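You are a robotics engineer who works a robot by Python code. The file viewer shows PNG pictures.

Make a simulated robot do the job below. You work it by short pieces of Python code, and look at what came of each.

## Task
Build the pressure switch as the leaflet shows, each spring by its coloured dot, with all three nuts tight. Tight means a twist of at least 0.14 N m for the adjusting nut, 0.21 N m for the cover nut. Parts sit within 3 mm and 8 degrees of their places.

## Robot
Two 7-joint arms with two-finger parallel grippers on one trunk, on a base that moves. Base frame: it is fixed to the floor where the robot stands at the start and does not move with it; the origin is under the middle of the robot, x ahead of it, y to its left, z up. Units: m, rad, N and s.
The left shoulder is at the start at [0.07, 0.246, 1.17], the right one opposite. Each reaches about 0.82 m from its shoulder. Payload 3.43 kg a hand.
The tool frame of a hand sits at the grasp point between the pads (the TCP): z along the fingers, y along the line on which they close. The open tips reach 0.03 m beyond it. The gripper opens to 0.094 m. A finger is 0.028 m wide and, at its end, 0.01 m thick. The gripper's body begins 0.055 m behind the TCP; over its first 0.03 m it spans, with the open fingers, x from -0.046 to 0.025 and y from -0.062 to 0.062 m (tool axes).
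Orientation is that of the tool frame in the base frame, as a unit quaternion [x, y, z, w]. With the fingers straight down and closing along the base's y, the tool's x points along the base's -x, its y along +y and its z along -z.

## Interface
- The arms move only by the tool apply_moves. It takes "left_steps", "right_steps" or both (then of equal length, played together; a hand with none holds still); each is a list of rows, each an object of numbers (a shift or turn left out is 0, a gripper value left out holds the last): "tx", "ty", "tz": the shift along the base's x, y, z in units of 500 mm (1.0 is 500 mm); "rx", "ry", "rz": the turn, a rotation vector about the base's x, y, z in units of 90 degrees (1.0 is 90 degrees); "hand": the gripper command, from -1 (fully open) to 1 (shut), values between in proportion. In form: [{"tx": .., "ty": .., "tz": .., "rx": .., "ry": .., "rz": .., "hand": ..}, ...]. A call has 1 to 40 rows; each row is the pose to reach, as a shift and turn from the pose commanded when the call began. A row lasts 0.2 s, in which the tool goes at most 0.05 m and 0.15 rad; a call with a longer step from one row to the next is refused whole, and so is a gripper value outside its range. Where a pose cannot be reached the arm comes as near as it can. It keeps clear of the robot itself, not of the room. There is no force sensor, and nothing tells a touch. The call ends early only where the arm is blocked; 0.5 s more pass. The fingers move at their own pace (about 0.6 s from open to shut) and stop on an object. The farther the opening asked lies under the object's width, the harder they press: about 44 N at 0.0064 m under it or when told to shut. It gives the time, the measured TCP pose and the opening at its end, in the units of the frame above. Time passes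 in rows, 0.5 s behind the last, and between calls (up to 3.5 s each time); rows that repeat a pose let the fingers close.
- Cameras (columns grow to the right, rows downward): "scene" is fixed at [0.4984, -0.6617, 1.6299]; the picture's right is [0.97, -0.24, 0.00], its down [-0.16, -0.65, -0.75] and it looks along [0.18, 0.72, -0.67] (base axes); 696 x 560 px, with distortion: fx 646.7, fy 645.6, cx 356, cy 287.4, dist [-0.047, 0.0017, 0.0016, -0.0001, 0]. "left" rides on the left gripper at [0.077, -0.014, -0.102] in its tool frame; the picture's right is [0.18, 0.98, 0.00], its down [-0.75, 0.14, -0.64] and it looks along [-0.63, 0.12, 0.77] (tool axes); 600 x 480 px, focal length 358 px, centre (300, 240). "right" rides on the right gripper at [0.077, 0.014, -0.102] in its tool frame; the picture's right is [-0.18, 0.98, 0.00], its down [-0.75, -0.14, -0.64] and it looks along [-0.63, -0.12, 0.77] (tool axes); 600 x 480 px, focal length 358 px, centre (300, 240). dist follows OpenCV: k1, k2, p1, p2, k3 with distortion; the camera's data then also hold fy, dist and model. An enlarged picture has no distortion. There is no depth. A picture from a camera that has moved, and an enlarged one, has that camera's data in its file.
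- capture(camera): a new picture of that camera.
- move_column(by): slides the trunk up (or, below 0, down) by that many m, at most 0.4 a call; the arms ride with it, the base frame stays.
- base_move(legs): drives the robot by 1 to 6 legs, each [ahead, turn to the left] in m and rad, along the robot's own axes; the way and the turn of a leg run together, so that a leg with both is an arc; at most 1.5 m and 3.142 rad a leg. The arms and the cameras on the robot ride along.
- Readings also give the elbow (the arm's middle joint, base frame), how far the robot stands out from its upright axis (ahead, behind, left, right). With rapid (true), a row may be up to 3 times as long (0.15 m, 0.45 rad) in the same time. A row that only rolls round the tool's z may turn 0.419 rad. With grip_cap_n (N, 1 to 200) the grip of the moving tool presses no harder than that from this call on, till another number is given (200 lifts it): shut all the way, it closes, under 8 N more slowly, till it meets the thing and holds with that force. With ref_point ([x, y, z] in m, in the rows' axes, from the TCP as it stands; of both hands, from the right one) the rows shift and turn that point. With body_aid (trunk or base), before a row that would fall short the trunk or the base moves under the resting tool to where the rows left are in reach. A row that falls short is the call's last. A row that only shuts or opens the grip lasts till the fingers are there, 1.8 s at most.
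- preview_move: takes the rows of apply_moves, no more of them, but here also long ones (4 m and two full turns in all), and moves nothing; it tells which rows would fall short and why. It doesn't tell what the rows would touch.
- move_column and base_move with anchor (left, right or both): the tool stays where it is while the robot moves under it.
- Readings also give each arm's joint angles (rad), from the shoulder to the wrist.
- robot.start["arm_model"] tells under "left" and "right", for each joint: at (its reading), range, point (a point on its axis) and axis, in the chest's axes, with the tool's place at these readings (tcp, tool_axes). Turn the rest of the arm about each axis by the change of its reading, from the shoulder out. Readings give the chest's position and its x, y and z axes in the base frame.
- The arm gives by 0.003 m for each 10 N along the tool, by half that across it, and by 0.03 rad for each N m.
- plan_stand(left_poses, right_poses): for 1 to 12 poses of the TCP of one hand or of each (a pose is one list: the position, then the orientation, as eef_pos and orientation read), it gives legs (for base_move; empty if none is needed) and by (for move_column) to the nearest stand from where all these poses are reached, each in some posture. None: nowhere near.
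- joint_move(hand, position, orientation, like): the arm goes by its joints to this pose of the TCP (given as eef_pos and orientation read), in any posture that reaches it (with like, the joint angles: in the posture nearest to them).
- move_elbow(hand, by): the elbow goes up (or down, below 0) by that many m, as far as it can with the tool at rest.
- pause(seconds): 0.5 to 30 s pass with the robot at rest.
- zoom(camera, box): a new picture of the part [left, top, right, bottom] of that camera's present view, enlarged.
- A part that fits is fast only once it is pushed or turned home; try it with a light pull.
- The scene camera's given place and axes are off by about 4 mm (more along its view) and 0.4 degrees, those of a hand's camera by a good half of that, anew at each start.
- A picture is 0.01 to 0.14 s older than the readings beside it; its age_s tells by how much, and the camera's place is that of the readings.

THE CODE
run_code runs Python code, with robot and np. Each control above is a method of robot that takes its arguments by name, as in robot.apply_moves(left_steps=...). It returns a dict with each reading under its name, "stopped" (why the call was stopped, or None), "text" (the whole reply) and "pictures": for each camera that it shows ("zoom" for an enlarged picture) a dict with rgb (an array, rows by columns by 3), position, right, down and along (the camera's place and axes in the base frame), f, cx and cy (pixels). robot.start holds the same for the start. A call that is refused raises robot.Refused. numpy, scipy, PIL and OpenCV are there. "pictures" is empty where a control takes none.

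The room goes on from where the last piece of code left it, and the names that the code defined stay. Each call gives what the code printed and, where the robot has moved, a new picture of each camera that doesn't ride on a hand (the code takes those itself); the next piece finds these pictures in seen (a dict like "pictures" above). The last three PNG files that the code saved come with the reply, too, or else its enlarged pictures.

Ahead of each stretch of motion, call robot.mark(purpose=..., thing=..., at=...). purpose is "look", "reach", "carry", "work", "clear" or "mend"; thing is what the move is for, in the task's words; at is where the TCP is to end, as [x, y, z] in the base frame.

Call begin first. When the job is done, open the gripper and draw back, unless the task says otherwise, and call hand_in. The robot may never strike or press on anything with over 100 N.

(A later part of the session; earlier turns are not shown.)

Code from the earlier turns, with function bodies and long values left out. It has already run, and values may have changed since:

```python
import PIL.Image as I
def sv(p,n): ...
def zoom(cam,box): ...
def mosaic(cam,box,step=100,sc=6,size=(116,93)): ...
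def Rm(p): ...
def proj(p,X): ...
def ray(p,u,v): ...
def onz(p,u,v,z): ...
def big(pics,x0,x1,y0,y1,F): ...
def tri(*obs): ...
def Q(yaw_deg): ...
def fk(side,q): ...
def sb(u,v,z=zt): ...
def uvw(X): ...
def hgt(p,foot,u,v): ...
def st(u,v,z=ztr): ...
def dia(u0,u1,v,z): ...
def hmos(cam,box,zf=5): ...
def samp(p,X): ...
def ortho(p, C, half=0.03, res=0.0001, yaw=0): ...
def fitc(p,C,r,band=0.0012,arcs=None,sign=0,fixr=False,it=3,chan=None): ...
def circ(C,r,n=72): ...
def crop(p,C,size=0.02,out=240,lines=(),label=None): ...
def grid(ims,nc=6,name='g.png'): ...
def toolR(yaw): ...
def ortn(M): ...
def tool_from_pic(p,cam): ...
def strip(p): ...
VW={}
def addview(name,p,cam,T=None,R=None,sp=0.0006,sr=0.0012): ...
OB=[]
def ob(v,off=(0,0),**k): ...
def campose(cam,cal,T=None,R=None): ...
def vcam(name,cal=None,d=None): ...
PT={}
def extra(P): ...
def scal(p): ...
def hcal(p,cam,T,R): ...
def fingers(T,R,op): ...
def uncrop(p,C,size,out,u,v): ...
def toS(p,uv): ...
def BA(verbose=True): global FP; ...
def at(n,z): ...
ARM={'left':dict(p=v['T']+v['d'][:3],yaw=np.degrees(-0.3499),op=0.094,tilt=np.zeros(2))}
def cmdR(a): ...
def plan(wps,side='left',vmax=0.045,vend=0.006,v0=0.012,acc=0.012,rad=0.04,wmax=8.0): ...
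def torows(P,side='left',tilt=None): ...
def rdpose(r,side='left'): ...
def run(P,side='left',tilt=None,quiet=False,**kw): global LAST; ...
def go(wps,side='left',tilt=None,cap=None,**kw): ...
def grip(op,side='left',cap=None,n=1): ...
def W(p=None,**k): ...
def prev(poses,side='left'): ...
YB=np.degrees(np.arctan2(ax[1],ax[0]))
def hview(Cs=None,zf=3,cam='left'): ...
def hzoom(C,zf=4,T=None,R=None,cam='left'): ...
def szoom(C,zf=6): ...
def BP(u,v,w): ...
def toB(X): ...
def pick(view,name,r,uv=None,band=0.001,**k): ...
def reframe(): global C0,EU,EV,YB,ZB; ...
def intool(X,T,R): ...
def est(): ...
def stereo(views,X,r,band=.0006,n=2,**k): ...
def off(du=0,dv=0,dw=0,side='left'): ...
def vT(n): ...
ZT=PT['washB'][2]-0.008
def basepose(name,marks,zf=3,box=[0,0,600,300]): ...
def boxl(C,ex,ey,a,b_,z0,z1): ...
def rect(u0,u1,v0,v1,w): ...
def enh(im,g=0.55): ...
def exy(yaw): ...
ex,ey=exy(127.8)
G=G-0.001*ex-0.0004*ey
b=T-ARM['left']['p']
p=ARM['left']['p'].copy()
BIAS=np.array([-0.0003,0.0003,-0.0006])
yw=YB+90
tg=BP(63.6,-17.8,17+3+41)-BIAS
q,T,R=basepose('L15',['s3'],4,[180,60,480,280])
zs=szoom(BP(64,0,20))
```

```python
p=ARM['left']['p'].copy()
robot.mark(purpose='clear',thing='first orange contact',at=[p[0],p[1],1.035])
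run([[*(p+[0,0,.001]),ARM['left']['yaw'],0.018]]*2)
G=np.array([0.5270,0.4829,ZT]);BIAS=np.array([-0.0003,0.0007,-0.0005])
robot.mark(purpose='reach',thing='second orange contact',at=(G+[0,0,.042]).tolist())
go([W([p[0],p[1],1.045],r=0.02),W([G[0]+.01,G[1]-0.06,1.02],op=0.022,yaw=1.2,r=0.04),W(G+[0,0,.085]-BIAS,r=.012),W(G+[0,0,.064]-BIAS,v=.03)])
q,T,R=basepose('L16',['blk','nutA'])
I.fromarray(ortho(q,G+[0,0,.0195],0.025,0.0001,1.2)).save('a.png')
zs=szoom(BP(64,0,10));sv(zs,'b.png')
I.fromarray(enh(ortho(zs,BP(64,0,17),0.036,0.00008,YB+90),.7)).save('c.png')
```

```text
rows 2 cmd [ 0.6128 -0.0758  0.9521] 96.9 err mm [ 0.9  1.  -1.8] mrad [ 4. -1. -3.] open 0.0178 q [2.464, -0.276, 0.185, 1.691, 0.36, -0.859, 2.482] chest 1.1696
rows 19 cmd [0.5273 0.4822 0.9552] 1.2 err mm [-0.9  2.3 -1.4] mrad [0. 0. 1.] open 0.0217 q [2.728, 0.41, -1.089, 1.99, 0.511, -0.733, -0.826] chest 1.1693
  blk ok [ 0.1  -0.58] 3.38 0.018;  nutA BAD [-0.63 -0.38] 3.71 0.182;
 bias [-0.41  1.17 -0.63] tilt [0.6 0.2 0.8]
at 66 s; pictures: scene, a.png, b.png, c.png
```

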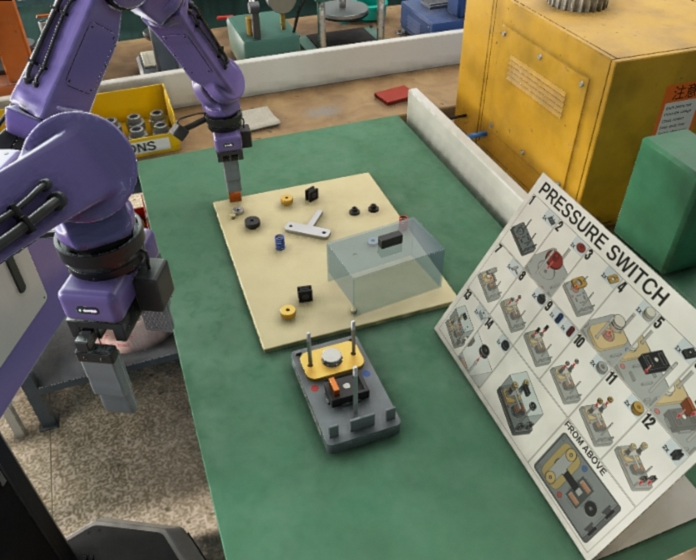

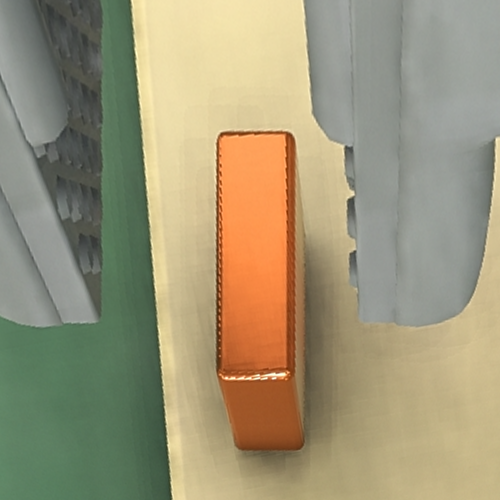

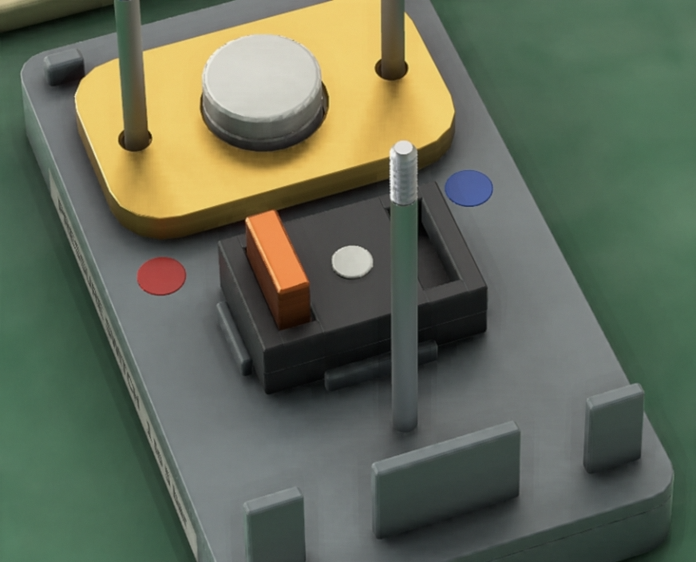

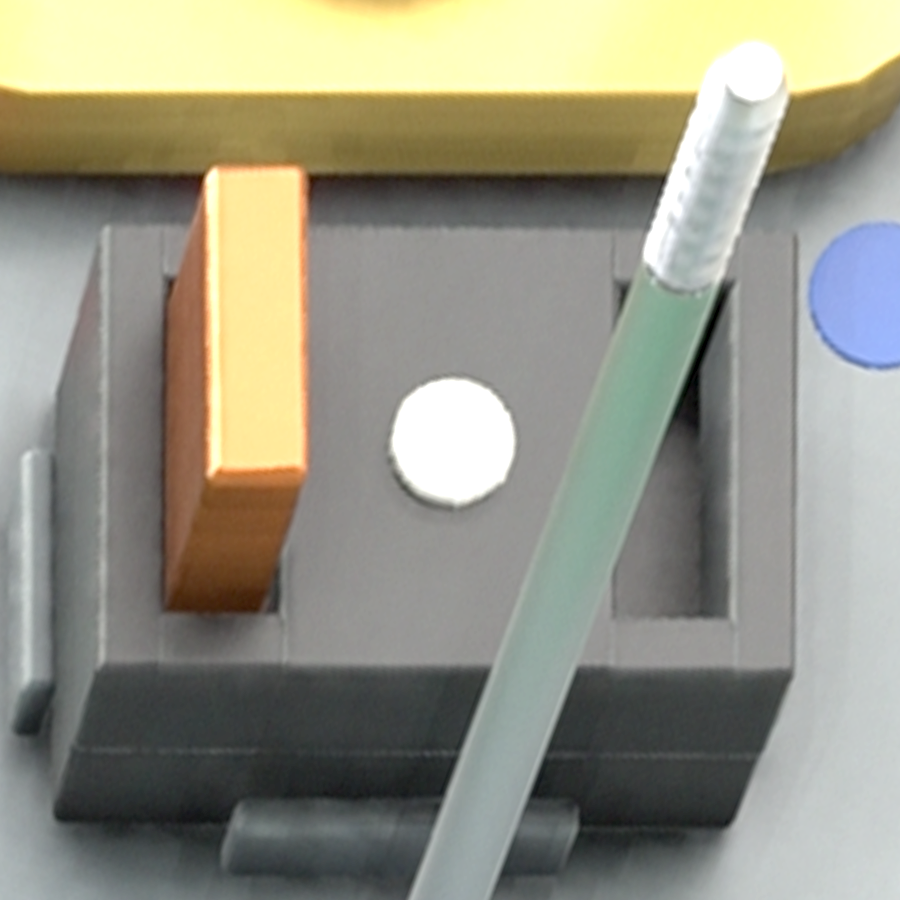

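```python
ex,ey=exy(1.2);G=G-0.0004*ex-0.0005*ey;b=T-ARM['left']['p']
go([W(G+[0,0,.041]-b,v=.012)],vend=.004);grip(0,cap=20)
p=ARM['left']['p'].copy();BIAS=np.array([-0.0003,0.0002,-0.0008])
yw=YB-90;tg=BP(64.0,18.1,17+3+41)-BIAS
robot.mark(purpose='carry',thing='second orange contact into the slot of the switch block',at=(tg-[0,0,.011]).tolist())
go([W([p[0],p[1],1.0],r=0.04),W([0.625,0.05,1.055],yaw=yw-.3,r=0.04),W([tg[0],tg[1],1.05],r=0.015),W(tg,v=0.03)],vend=.004)
q,T,R=basepose('L17',['s1','s2','red','blue','s3'],4,[100,0,520,280])
zs=szoom(BP(64,0,20))
I.fromarray(np.hstack([enh(ortho(p_,BP(64,4,17),0.036,0.00008,YB+90),.7) for p_ in (q,zs)])).save('a.png');sv(q,'b.png')
```

```text
rows 3 cmd [0.527  0.4812 0.9324] 1.2 err mm [-0.1  1.  -0.7] mrad [0. 0. 1.] open 0.0217 q [2.7, 0.464, -1.061, 1.984, 0.501, -0.667, -0.848] chest 1.1693
rows 1 cmd [0.527  0.4812 0.9324] 1.2 err mm [ 0.1  1.2 -1. ] mrad [0. 0. 1.] open 0.0073 q [2.698, 0.466, -1.061, 1.983, 0.499, -0.667, -0.846] chest 1.1693
rows 20 cmd [ 0.6486 -0.0716  0.963 ] -83.7 err mm [ 0.2  1.  -0.9] mrad [-0.  3. -3.] open 0.0068 q [2.409, -0.215, 0.159, 1.564, 0.326, -0.962, -0.644] chest 1.17
  s1 out;  s2 BAD [0.44 0.74] 2.23 0.072;  red ok [0.42 0.74] 5.96 0.003;  blue ok [0.23 0.74] 5.97 0.001;  s3 out;
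 bias [-0.68 -0.1  -0.1 ] tilt [-0.6  2.9 -1.3]
at 72 s; pictures: scene, a.png, b.png
```

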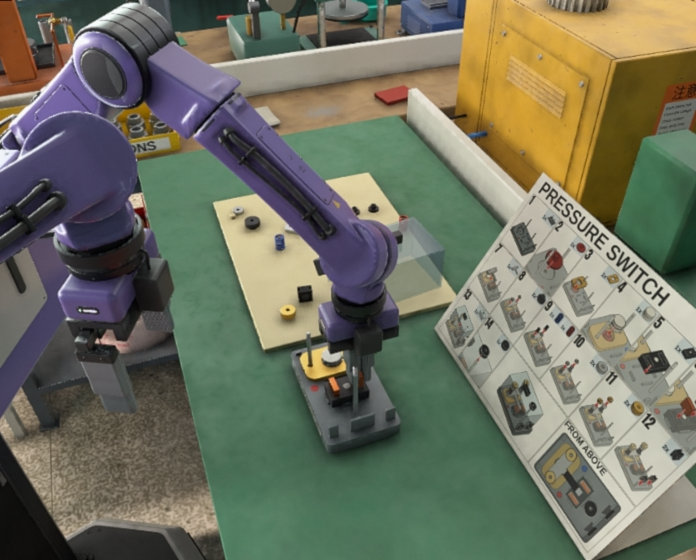

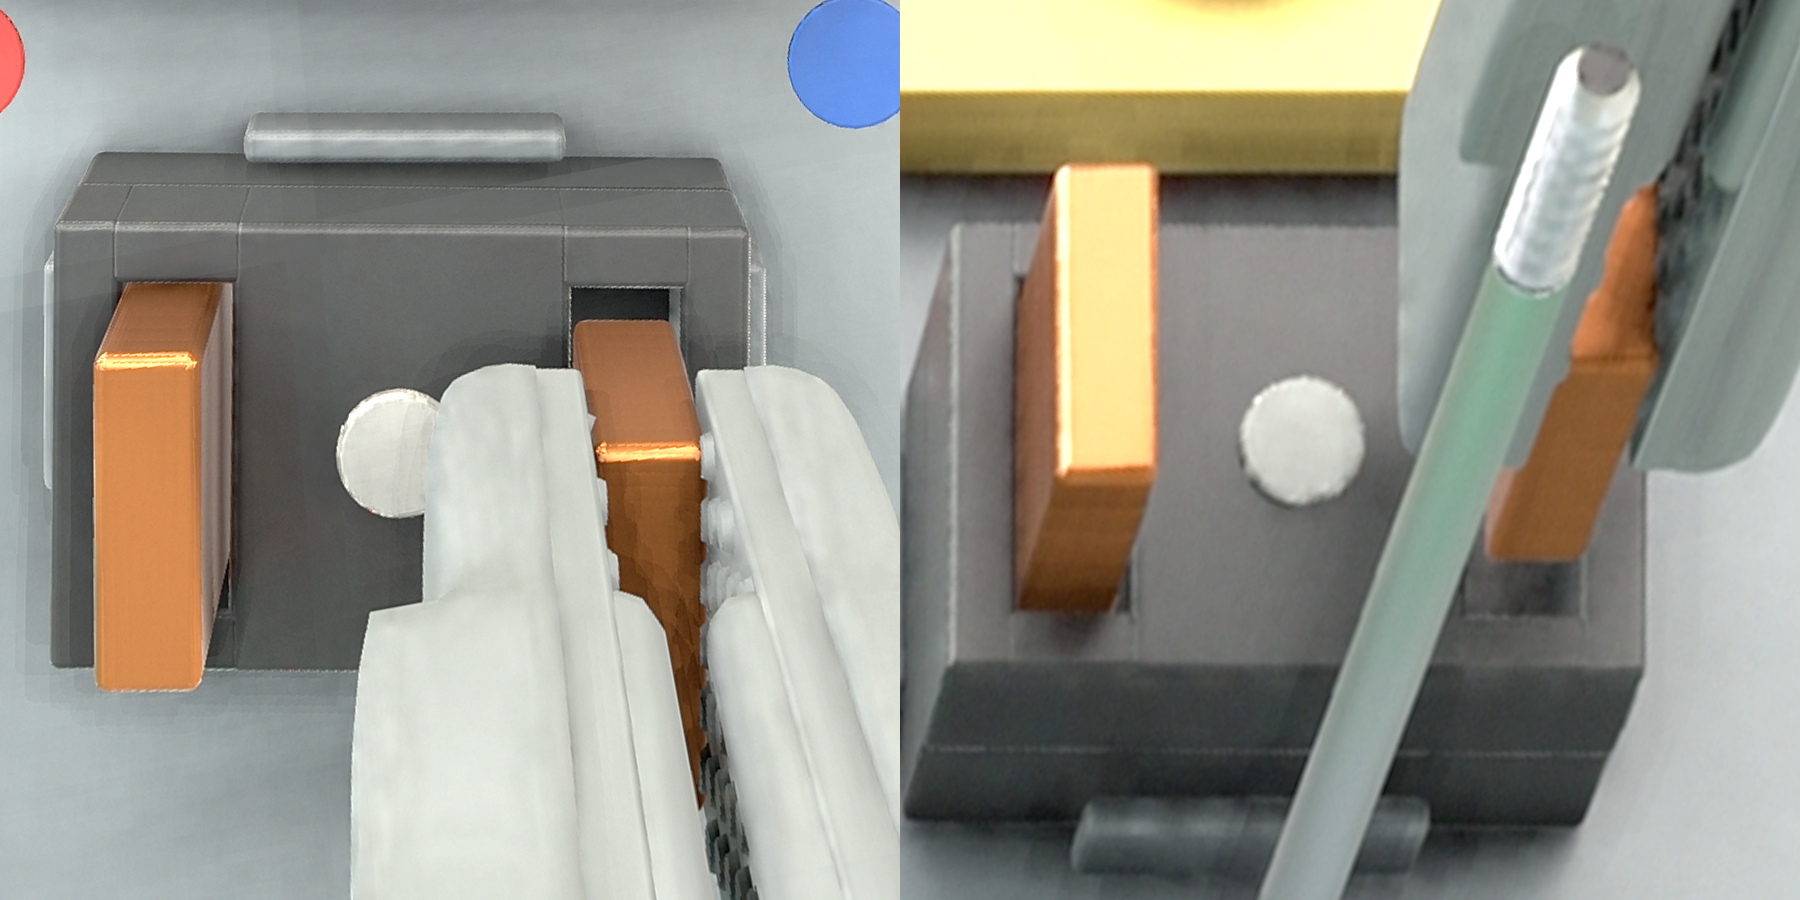

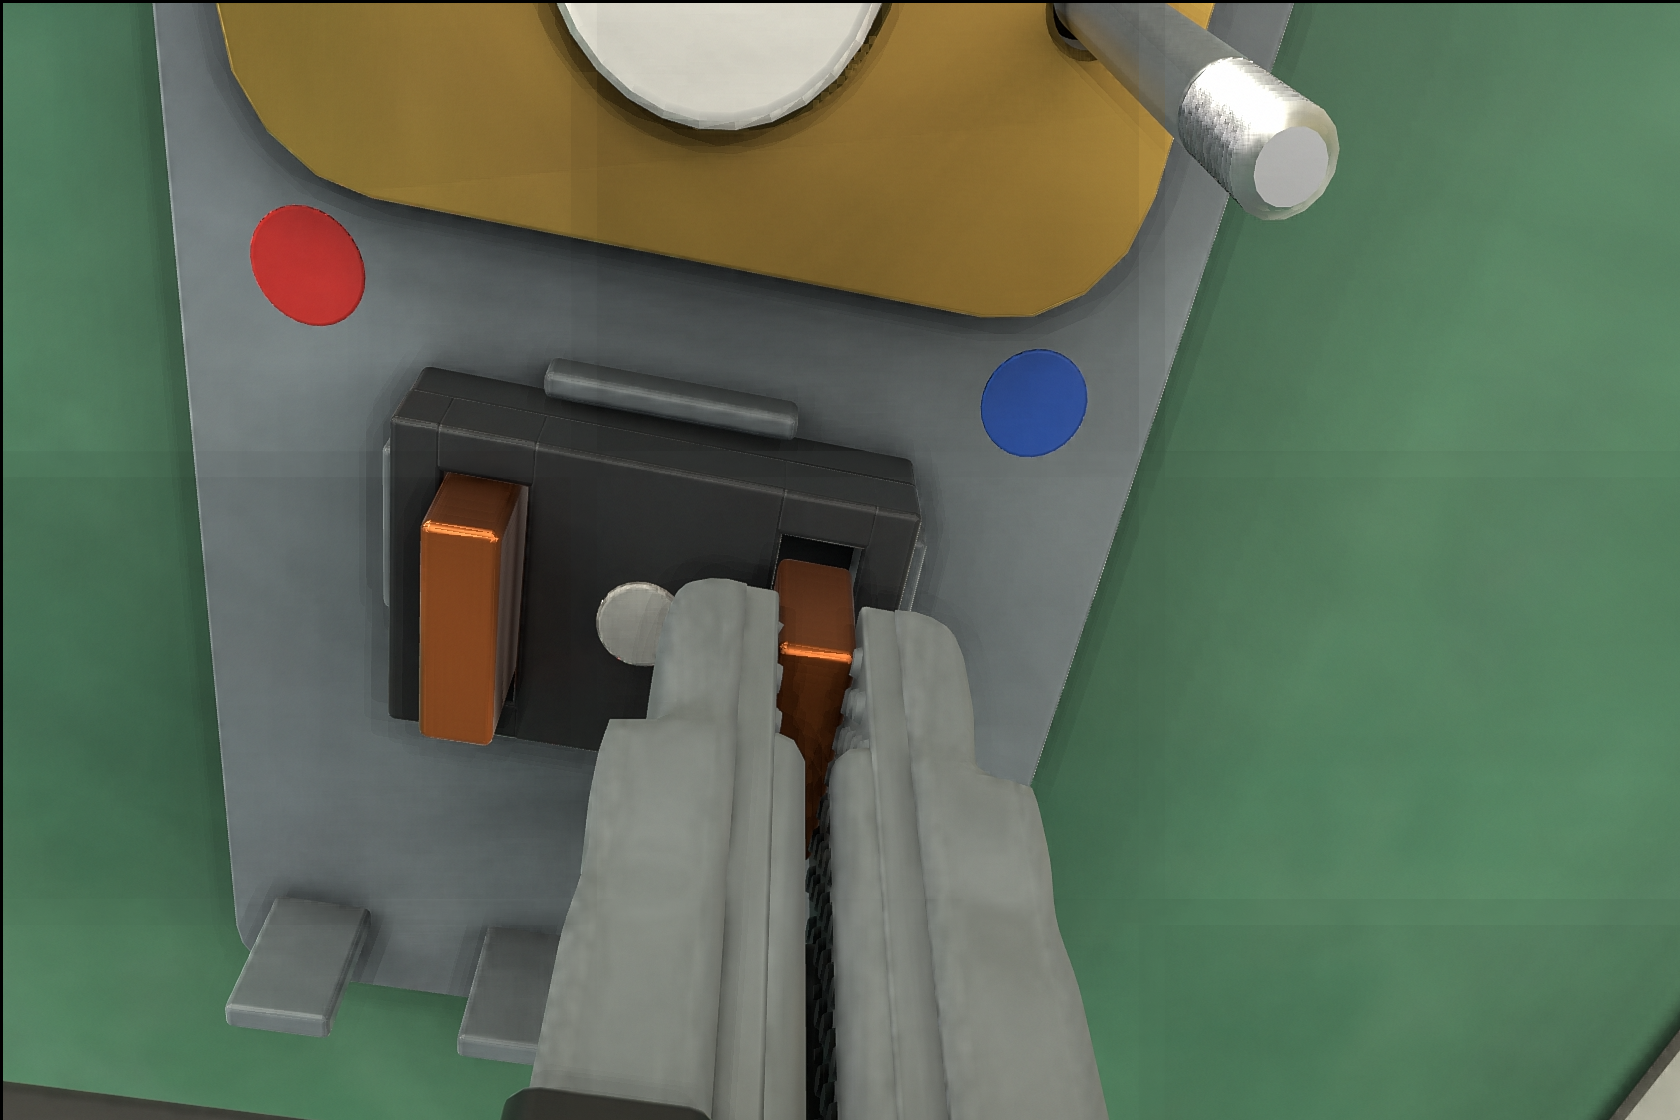

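```python
go([W(off(.25,.55,-1.2),v=.0015,r=.0003),W(off(.25,.55,-11.6),v=.003)],vend=.002,v0=.0015)
q,T,R=basepose('L18',['red','blue'],4,[100,0,520,280])
zs=szoom(BP(64,0,20))
I.fromarray(np.hstack([enh(ortho(p_,BP(64,4,17),0.036,0.00008,YB+90),.7) for p_ in (q,zs)])).save('a.png')
I.fromarray(ortho(vcam('L0'),(PT['T1']+PT['T2'])/2+exy(57.6)[0]*.025,0.06,0.00015,57.6)).save('b.png')
```

```text
rows 5 cmd [ 0.6492 -0.0718  0.9514] -83.7 err mm [-0.5  0.5  0.2] mrad [ 0.  0. -3.] open 0.0068 q [2.372, -0.188, 0.18, 1.557, 0.26, -0.932, -0.616] chest 1.1708
  red ok [0.34 0.2 ] 5.96 0.001;  blue ok [0.07 0.18] 5.97 0.001;
 bias [-0.42  0.14 -0.27] tilt [-0.5  1.4 -1.4]
at 73 s; pictures: scene, a.png, b.png
```

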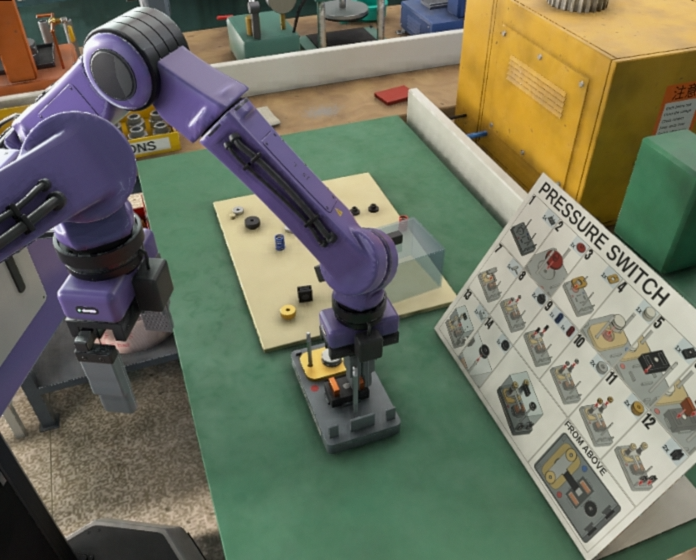

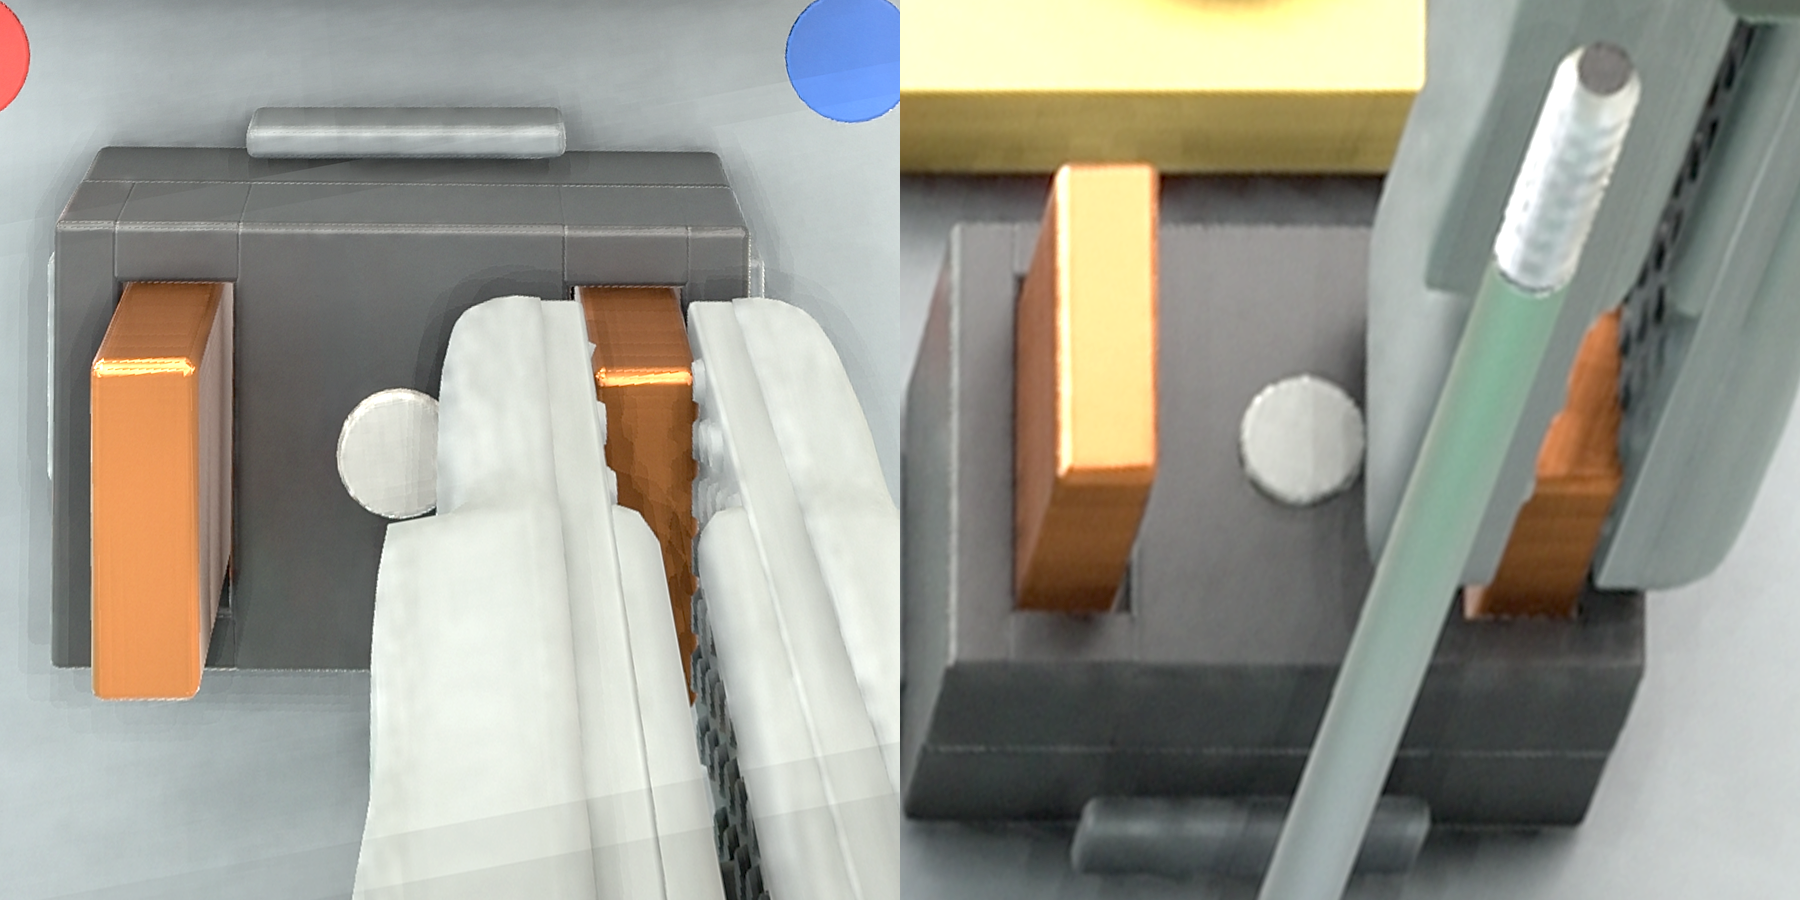

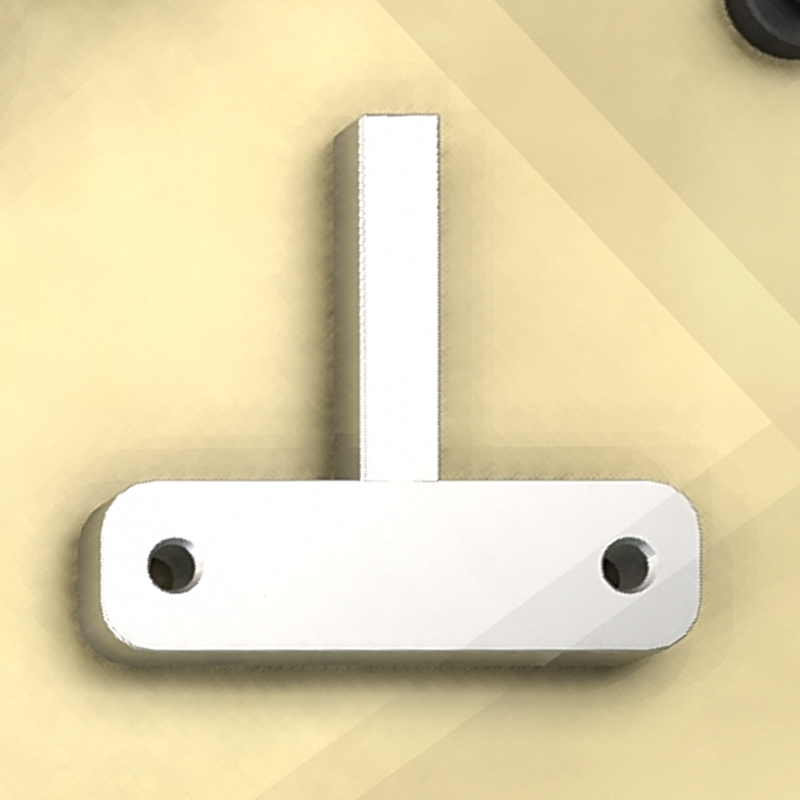

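```python
p=ARM['left']['p'].copy()
robot.mark(purpose='clear',thing='second orange contact',at=[p[0],p[1],1.035])
run([[*p,ARM['left']['yaw'],0.018]])
d_=PT['T2']-PT['T1'];TY=np.degrees(np.arctan2(d_[1],d_[0]))+90;ex,ey=exy(TY);TC=(PT['T1']+PT['T2'])/2;G=TC+0.0295*ex;G[2]=ZT;print(TY,G)
BIAS=np.array([-0.0004,0.0007,-0.0005])
robot.mark(purpose='reach',thing='T lever',at=(G+[0,0,.032]).tolist())
go([W([p[0],p[1],1.05],r=0.02),W([G[0]-.01,G[1]-0.05,1.04],op=0.028,yaw=TY,r=0.04),W(G+[0,0,.08]-BIAS,r=.012),W(G+[0,0,.052]-BIAS,v=.03)])
T,R=est();Hm=hmos('left',[0,0,600,300],3);addview('L19',Hm,'left',T,R,sp=.0004);VW['L19']['spx']=1.0
pick('L19','T1',.0042,None,.0007);pick('L19','T2',.0042,None,.0007)
q=vcam('L19');I.fromarray(ortho(q,G+[0,0,.008],0.06,0.00015,TY)).save('a.png');sv(szoom(BP(50,0,10)),'b.png')
```

```text
rows 1 cmd [ 0.6492 -0.0718  0.9514] -83.7 err mm [-0.1  1.4 -1.6] mrad [ 0.  0. -3.] open 0.0177 q [2.37, -0.188, 0.178, 1.559, 0.258, -0.929, -0.616] chest 1.1708
57.729130724458 [0.6653 0.3638 0.8907]
rows 24 cmd [0.6657 0.3631 0.9432] 57.7 err mm [-0.4  2.  -0.9] mrad [ 1.  3. -2.] open 0.0274 q [2.409, 0.23, -0.714, 1.758, 0.703, -0.857, 0.531] chest 1.1712
L19 T1 [1181.1  331.3] 3.96 0.115
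L19 T2 [680.5 234.9] 3.81 0.088
at 79 s; pictures: scene, a.png, b.png
```

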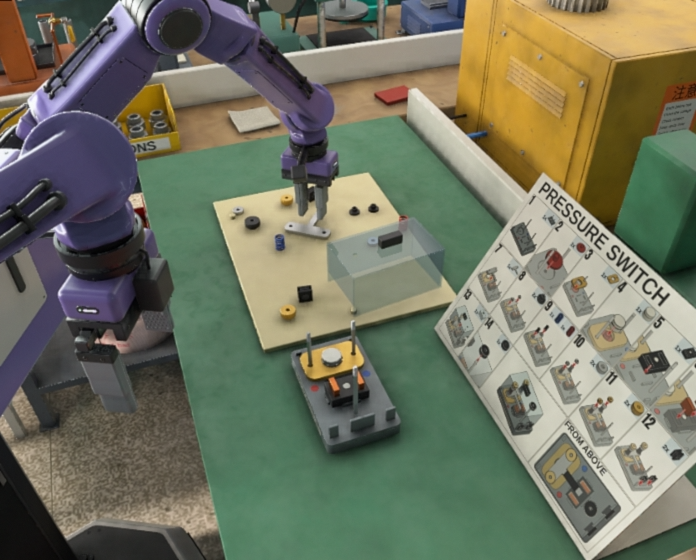

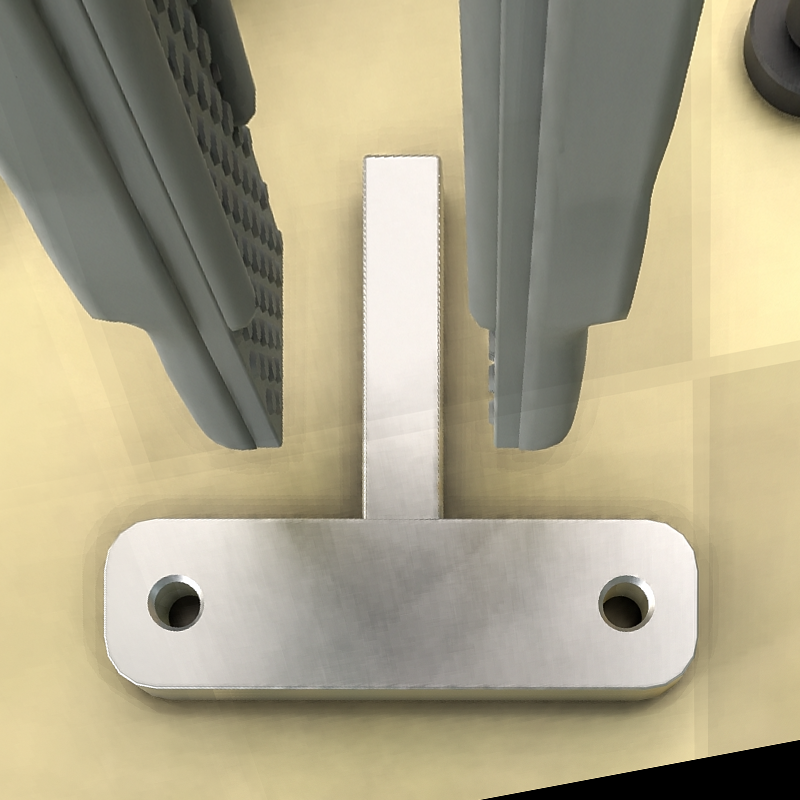

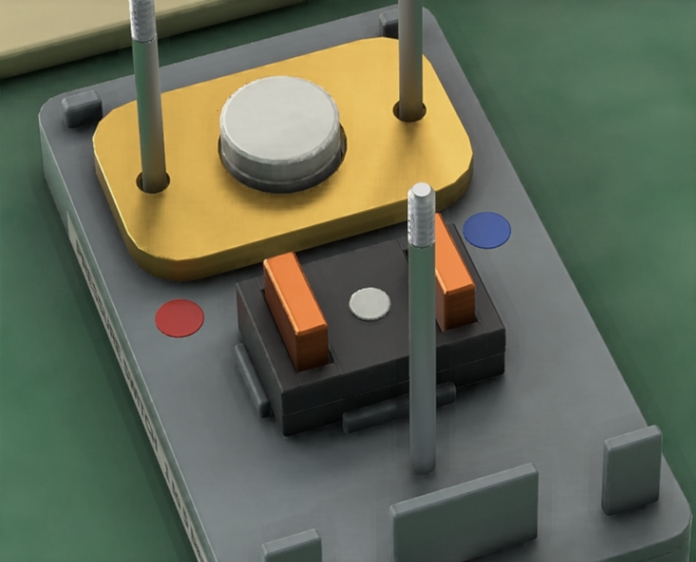

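```python
OB[:]=[o for o in OB if o[0]!='L19']
b=T-ARM['left']['p'];g=G-0.0009*ex-0.0002*ey+[0,0,.0322]-b
go([W(g,v=.01)],vend=.004);grip(0,cap=35)
p=ARM['left']['p'].copy();BIAS=np.array([-0.0004,0.0,-0.0004])
yw=YB-90;tg=BP(29.5,0,76+5+32)-BIAS
robot.mark(purpose='carry',thing='T lever onto the two studs, its arm over the switch',at=BP(29.5,0,49).tolist())
go([W([p[0],p[1],1.04],r=0.04),W([0.615,0.06,1.055],yaw=yw+.15,r=0.04),W([tg[0],tg[1],1.045],r=0.015),W(tg,v=0.015)],vend=.004)
q,T,R=basepose('L20',['red','blue','s3'])
zs=szoom(BP(15,0,89))
sv(q,'a.png');sv(zs,'b.png')
h1=stereo([q,zs],BP(0,-34,89),.0042,.001);h2=stereo([q,zs],BP(0,34,89),.0042,.001)
grid([crop(p_,h,.008,300,[circ(h,.0042)]) for p_ in (q,zs) for h in (h1,h2)],4,'c.png')
```

```text
rows 3 cmd [0.6655 0.3618 0.9239] 57.7 err mm [-0.5  0.2 -0.5] mrad [ 1.  3. -2.] open 0.0274 q [2.372, 0.253, -0.688, 1.752, 0.703, -0.81, 0.511] chest 1.1712
rows 1 cmd [0.6655 0.3618 0.9239] 57.7 err mm [-1.   0.4 -0.3] mrad [ 1.  3. -2.] open 0.0109 q [2.374, 0.251, -0.689, 1.754, 0.702, -0.808, 0.51] chest 1.1712
rows 26 cmd [ 0.6268 -0.039   1.0142] -83.2 err mm [-0.   2.1 -0.6] mrad [-1.  1.  1.] open 0.0109 q [2.599, -0.103, 0.202, 1.738, 0.244, -0.995, -0.597] chest 1.1707
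  red BAD [ 0.32 -0.19] 5.64 0.272;  blue BAD [-0.38  0.1 ] 5.73 0.204;  s3 out;
 bias [-0.35  0.62 -0.5 ] tilt [-1.   1.1  1. ]
  stereo [  0.12 -34.08  87.9 ] [0.2, 0.2] [(np.float64(3.7), 0.08), (np.float64(4.17), 0.03)]
  stereo [-0.03 33.64 87.86] [0.1, 0.1] [(np.float64(3.64), 0.06), (np.float64(4.34), 0.15)]
at 87 s; pictures: scene, a.png, b.png, c.png
```

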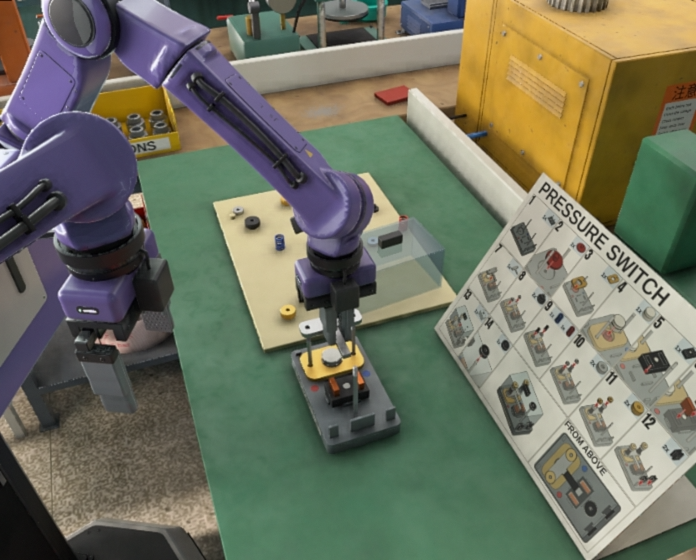

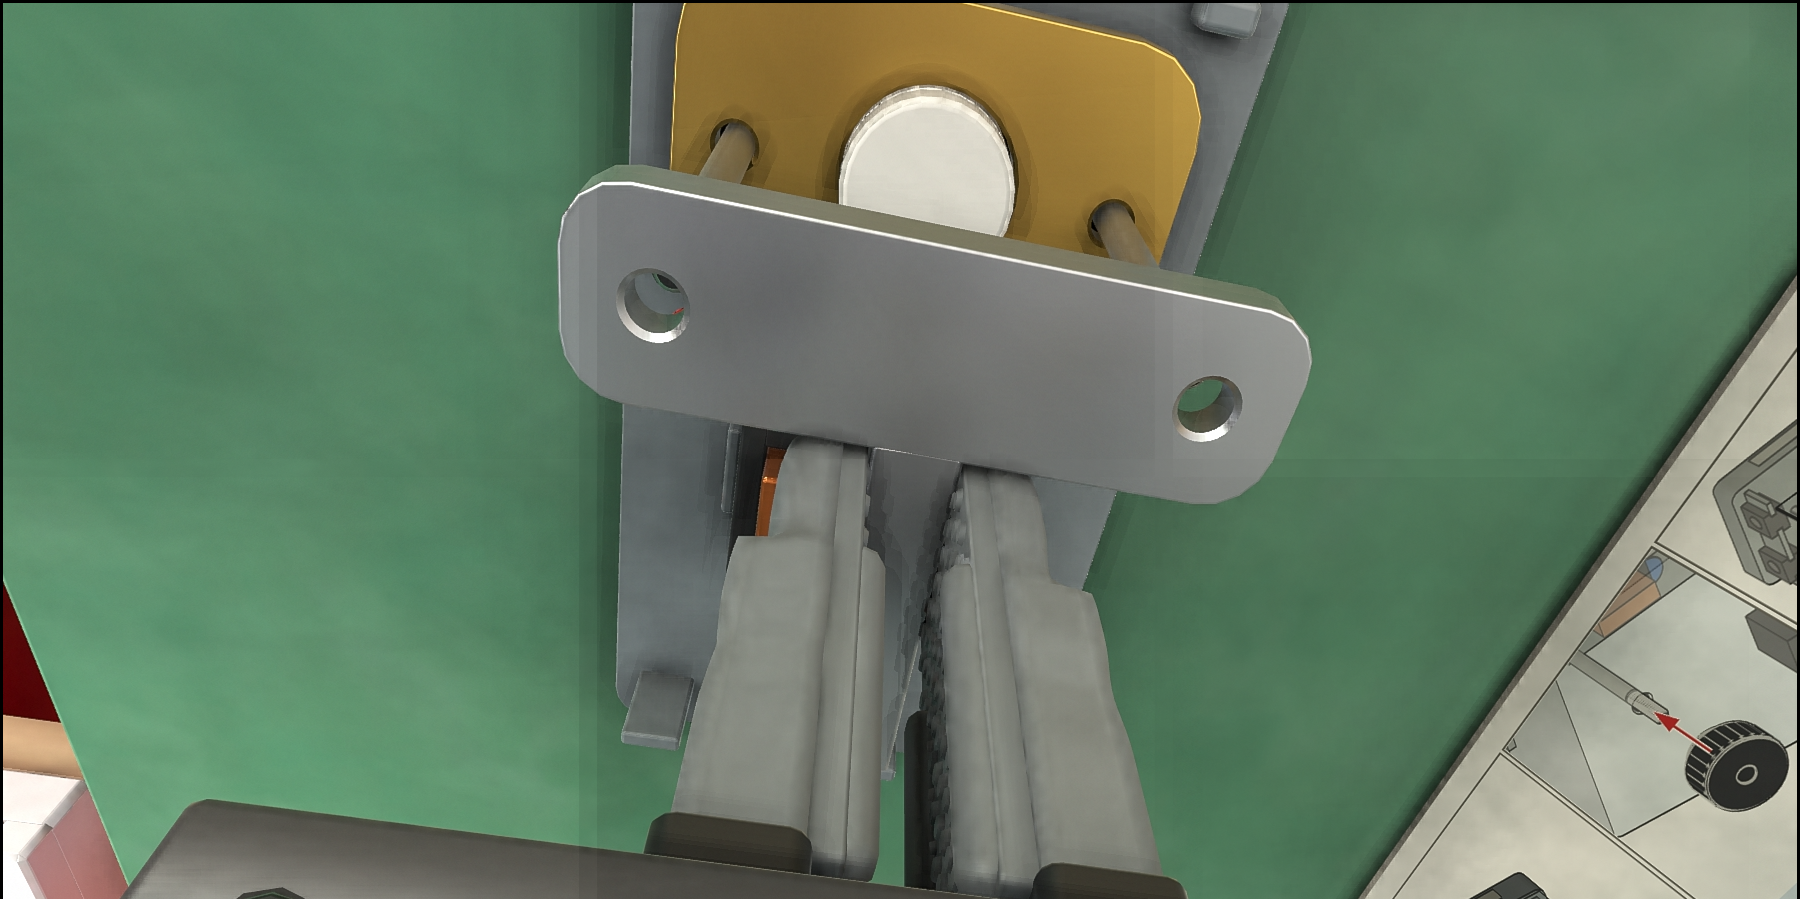

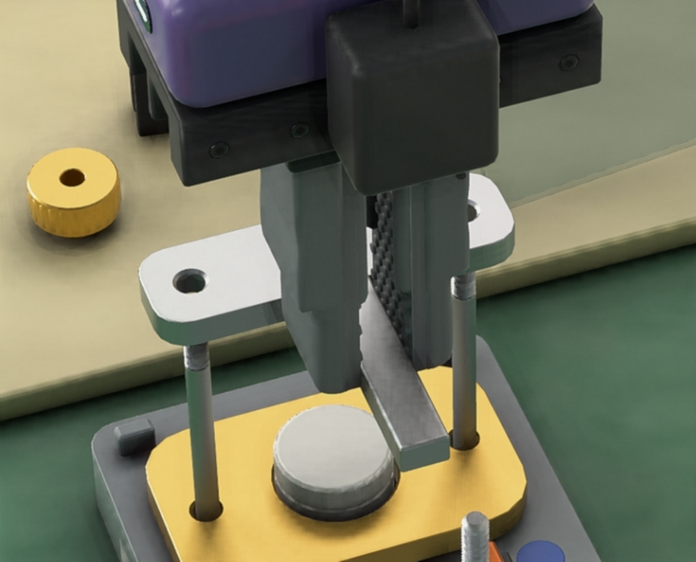

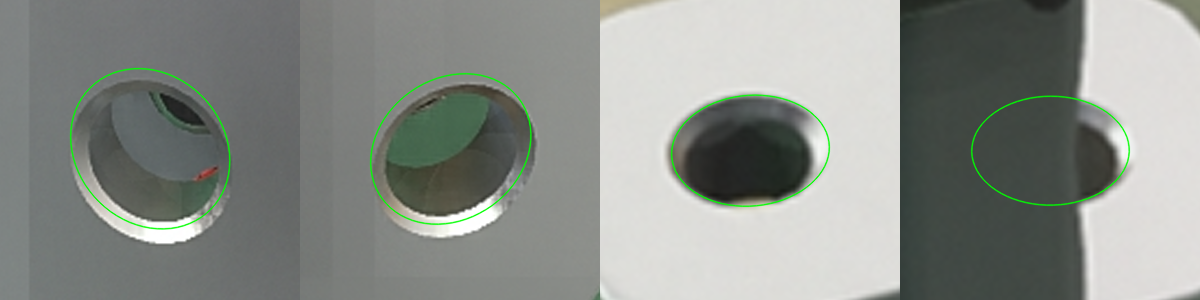

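```python
h1=tri((q,653.5,305.5),(zs,190.3,280))[0];print(toB(h1))
h2=onz(q,1207.5,408.5,h1[2]);print(toB(h2))
for h in (h1,h2):
    C,r_,e=fitc(q,h,.0042,.0003,fixr=True,it=1);print(toB(C),e)
C,r_,e=fitc(zs,h1,.0042,.0003,fixr=True,it=1);print(toB(C),e)
m=[circ(BP(0,s*34,w),r_) for s in(-1,1) for w,r_ in((8,.003),(76,.002))]
grid([crop(q,BP(0,s*34,w),.008,400,m+[circ(h1,.0042),circ(h2,.0042)]) for s in(-1,1) for w in (8,85)]+[crop(zs,BP(0,s*34,w),.008,400,m+[circ(h1,.0042),circ(h2,.0042)]) for s in(-1,1) for w in (8,85)],4,'a.png')
```

```text
[  0.4903 -34.0448  88.4266]
[ 0.2679 33.9216 88.4266]
[  0.6305 -33.9414  88.4266] 0.05838671862253553
[ 0.3272 33.8803 88.4266] 0.05047998903336015
[  0.5872 -34.3336  88.4266] 0.02152361777075005
at 87 s; pictures: a.png
```

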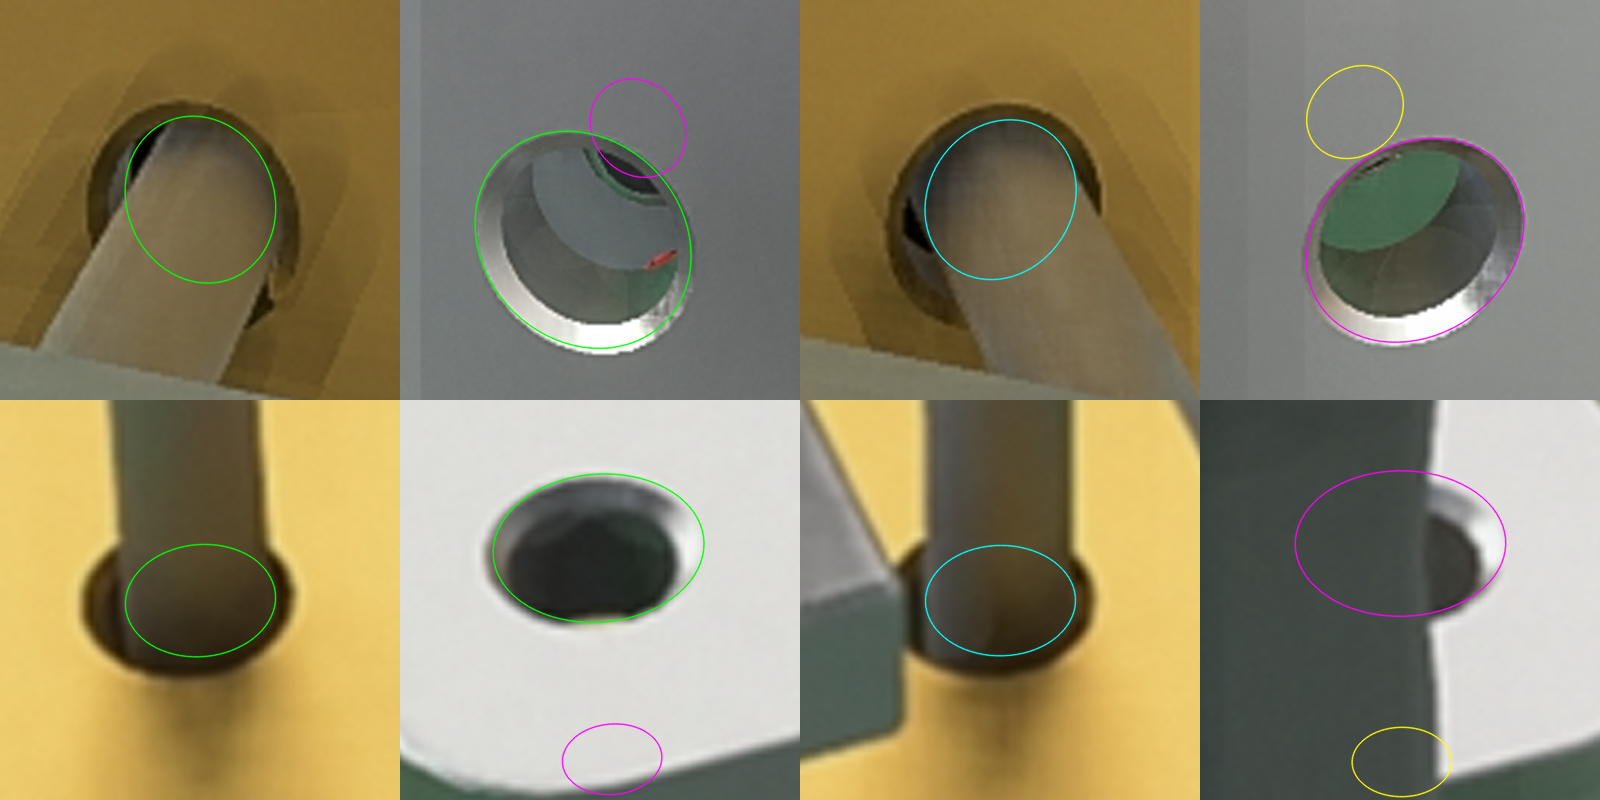

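```python
go([W(off(-.3,.1,-2),v=.003,r=.001),W(off(-.3,.1,-17),v=.004)],vend=.004,v0=.003)
T,R=est();q=hzoom(BP(0,0,70),2,T,R);zs=szoom(BP(15,0,70))
C,r_,e=fitc(zs,BP(0.2,-34.2,71.4),.0042,.001,arcs=[(150,390)]);print(toB(C),r_,e)
sv(q,'a.png');sv(zs,'b.png')
```

```text
rows 5 cmd [ 0.6269 -0.0387  0.9972] -83.2 err mm [-1.9  0.6 -1.6] mrad [-1.  1.  1.] open 0.0109 q [2.562, -0.11, 0.199, 1.744, 0.229, -0.948, -0.609] chest 1.1707
[  1.2471 -34.5916  71.4   ] 0.004227412569387979 0.017292047094376258
at 89 s; pictures: scene, a.png, b.png
```

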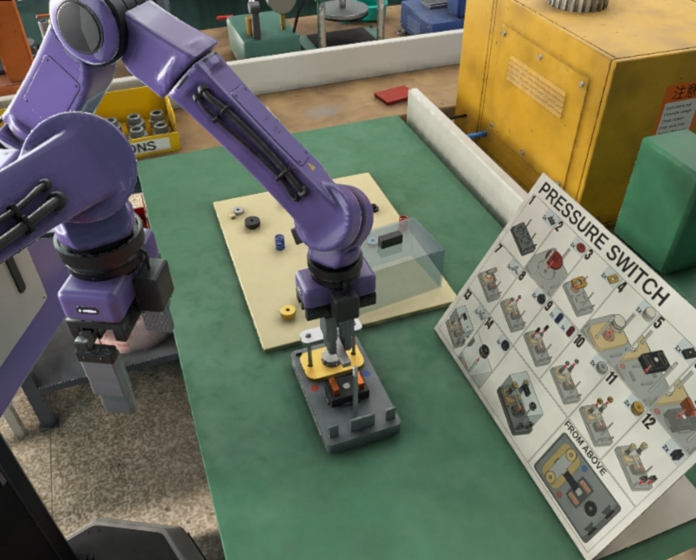

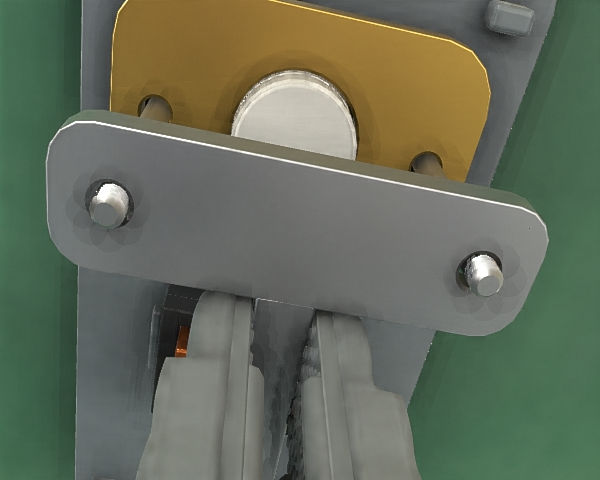

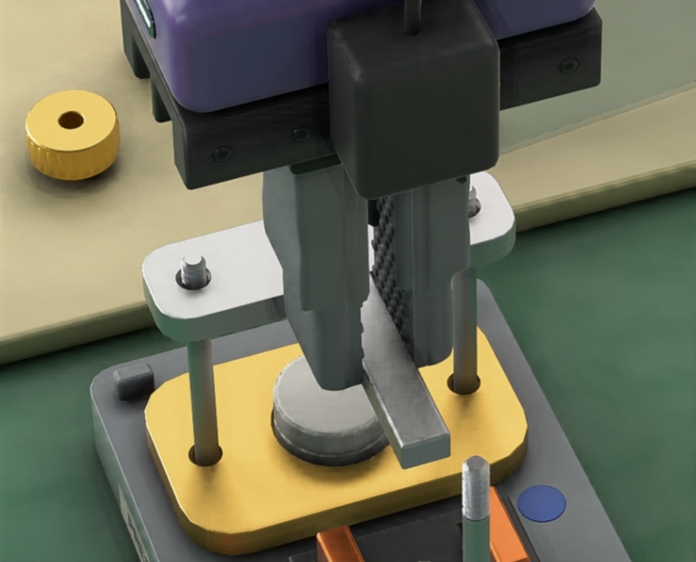

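```python
go([W(off(-.1,.2,-45.0),v=.012)],vend=.003,v0=.004)
q,T,R=basepose('L21',['s1','s2'])
zs=szoom(BP(15,0,30))
m=[circ(BP(0,s*34,25),.0042) for s in(-1,1)]
grid([crop(q,BP(15,0,25),.055,700,m),crop(zs,BP(25,0,25),.06,700,m)],2,'a.png');print(toB(T))
```

```text
rows 5 cmd [ 0.6271 -0.0386  0.9522] -83.2 err mm [-0.7  0.2 -0.9] mrad [-1.  1. -5.] open 0.0109 q [2.461, -0.127, 0.187, 1.737, 0.19, -0.836, -0.641] chest 1.1707
  s1 ok [-0.27 -0.04] 1.98 0.02;  s2 ok [-0.34 -0.11] 1.98 0.02;
 bias [-0.48  0.26 -0.45] tilt [-0.3  3.1 -2.5]
[28.825   0.3082 50.9441]
at 90 s; pictures: scene, a.png
```

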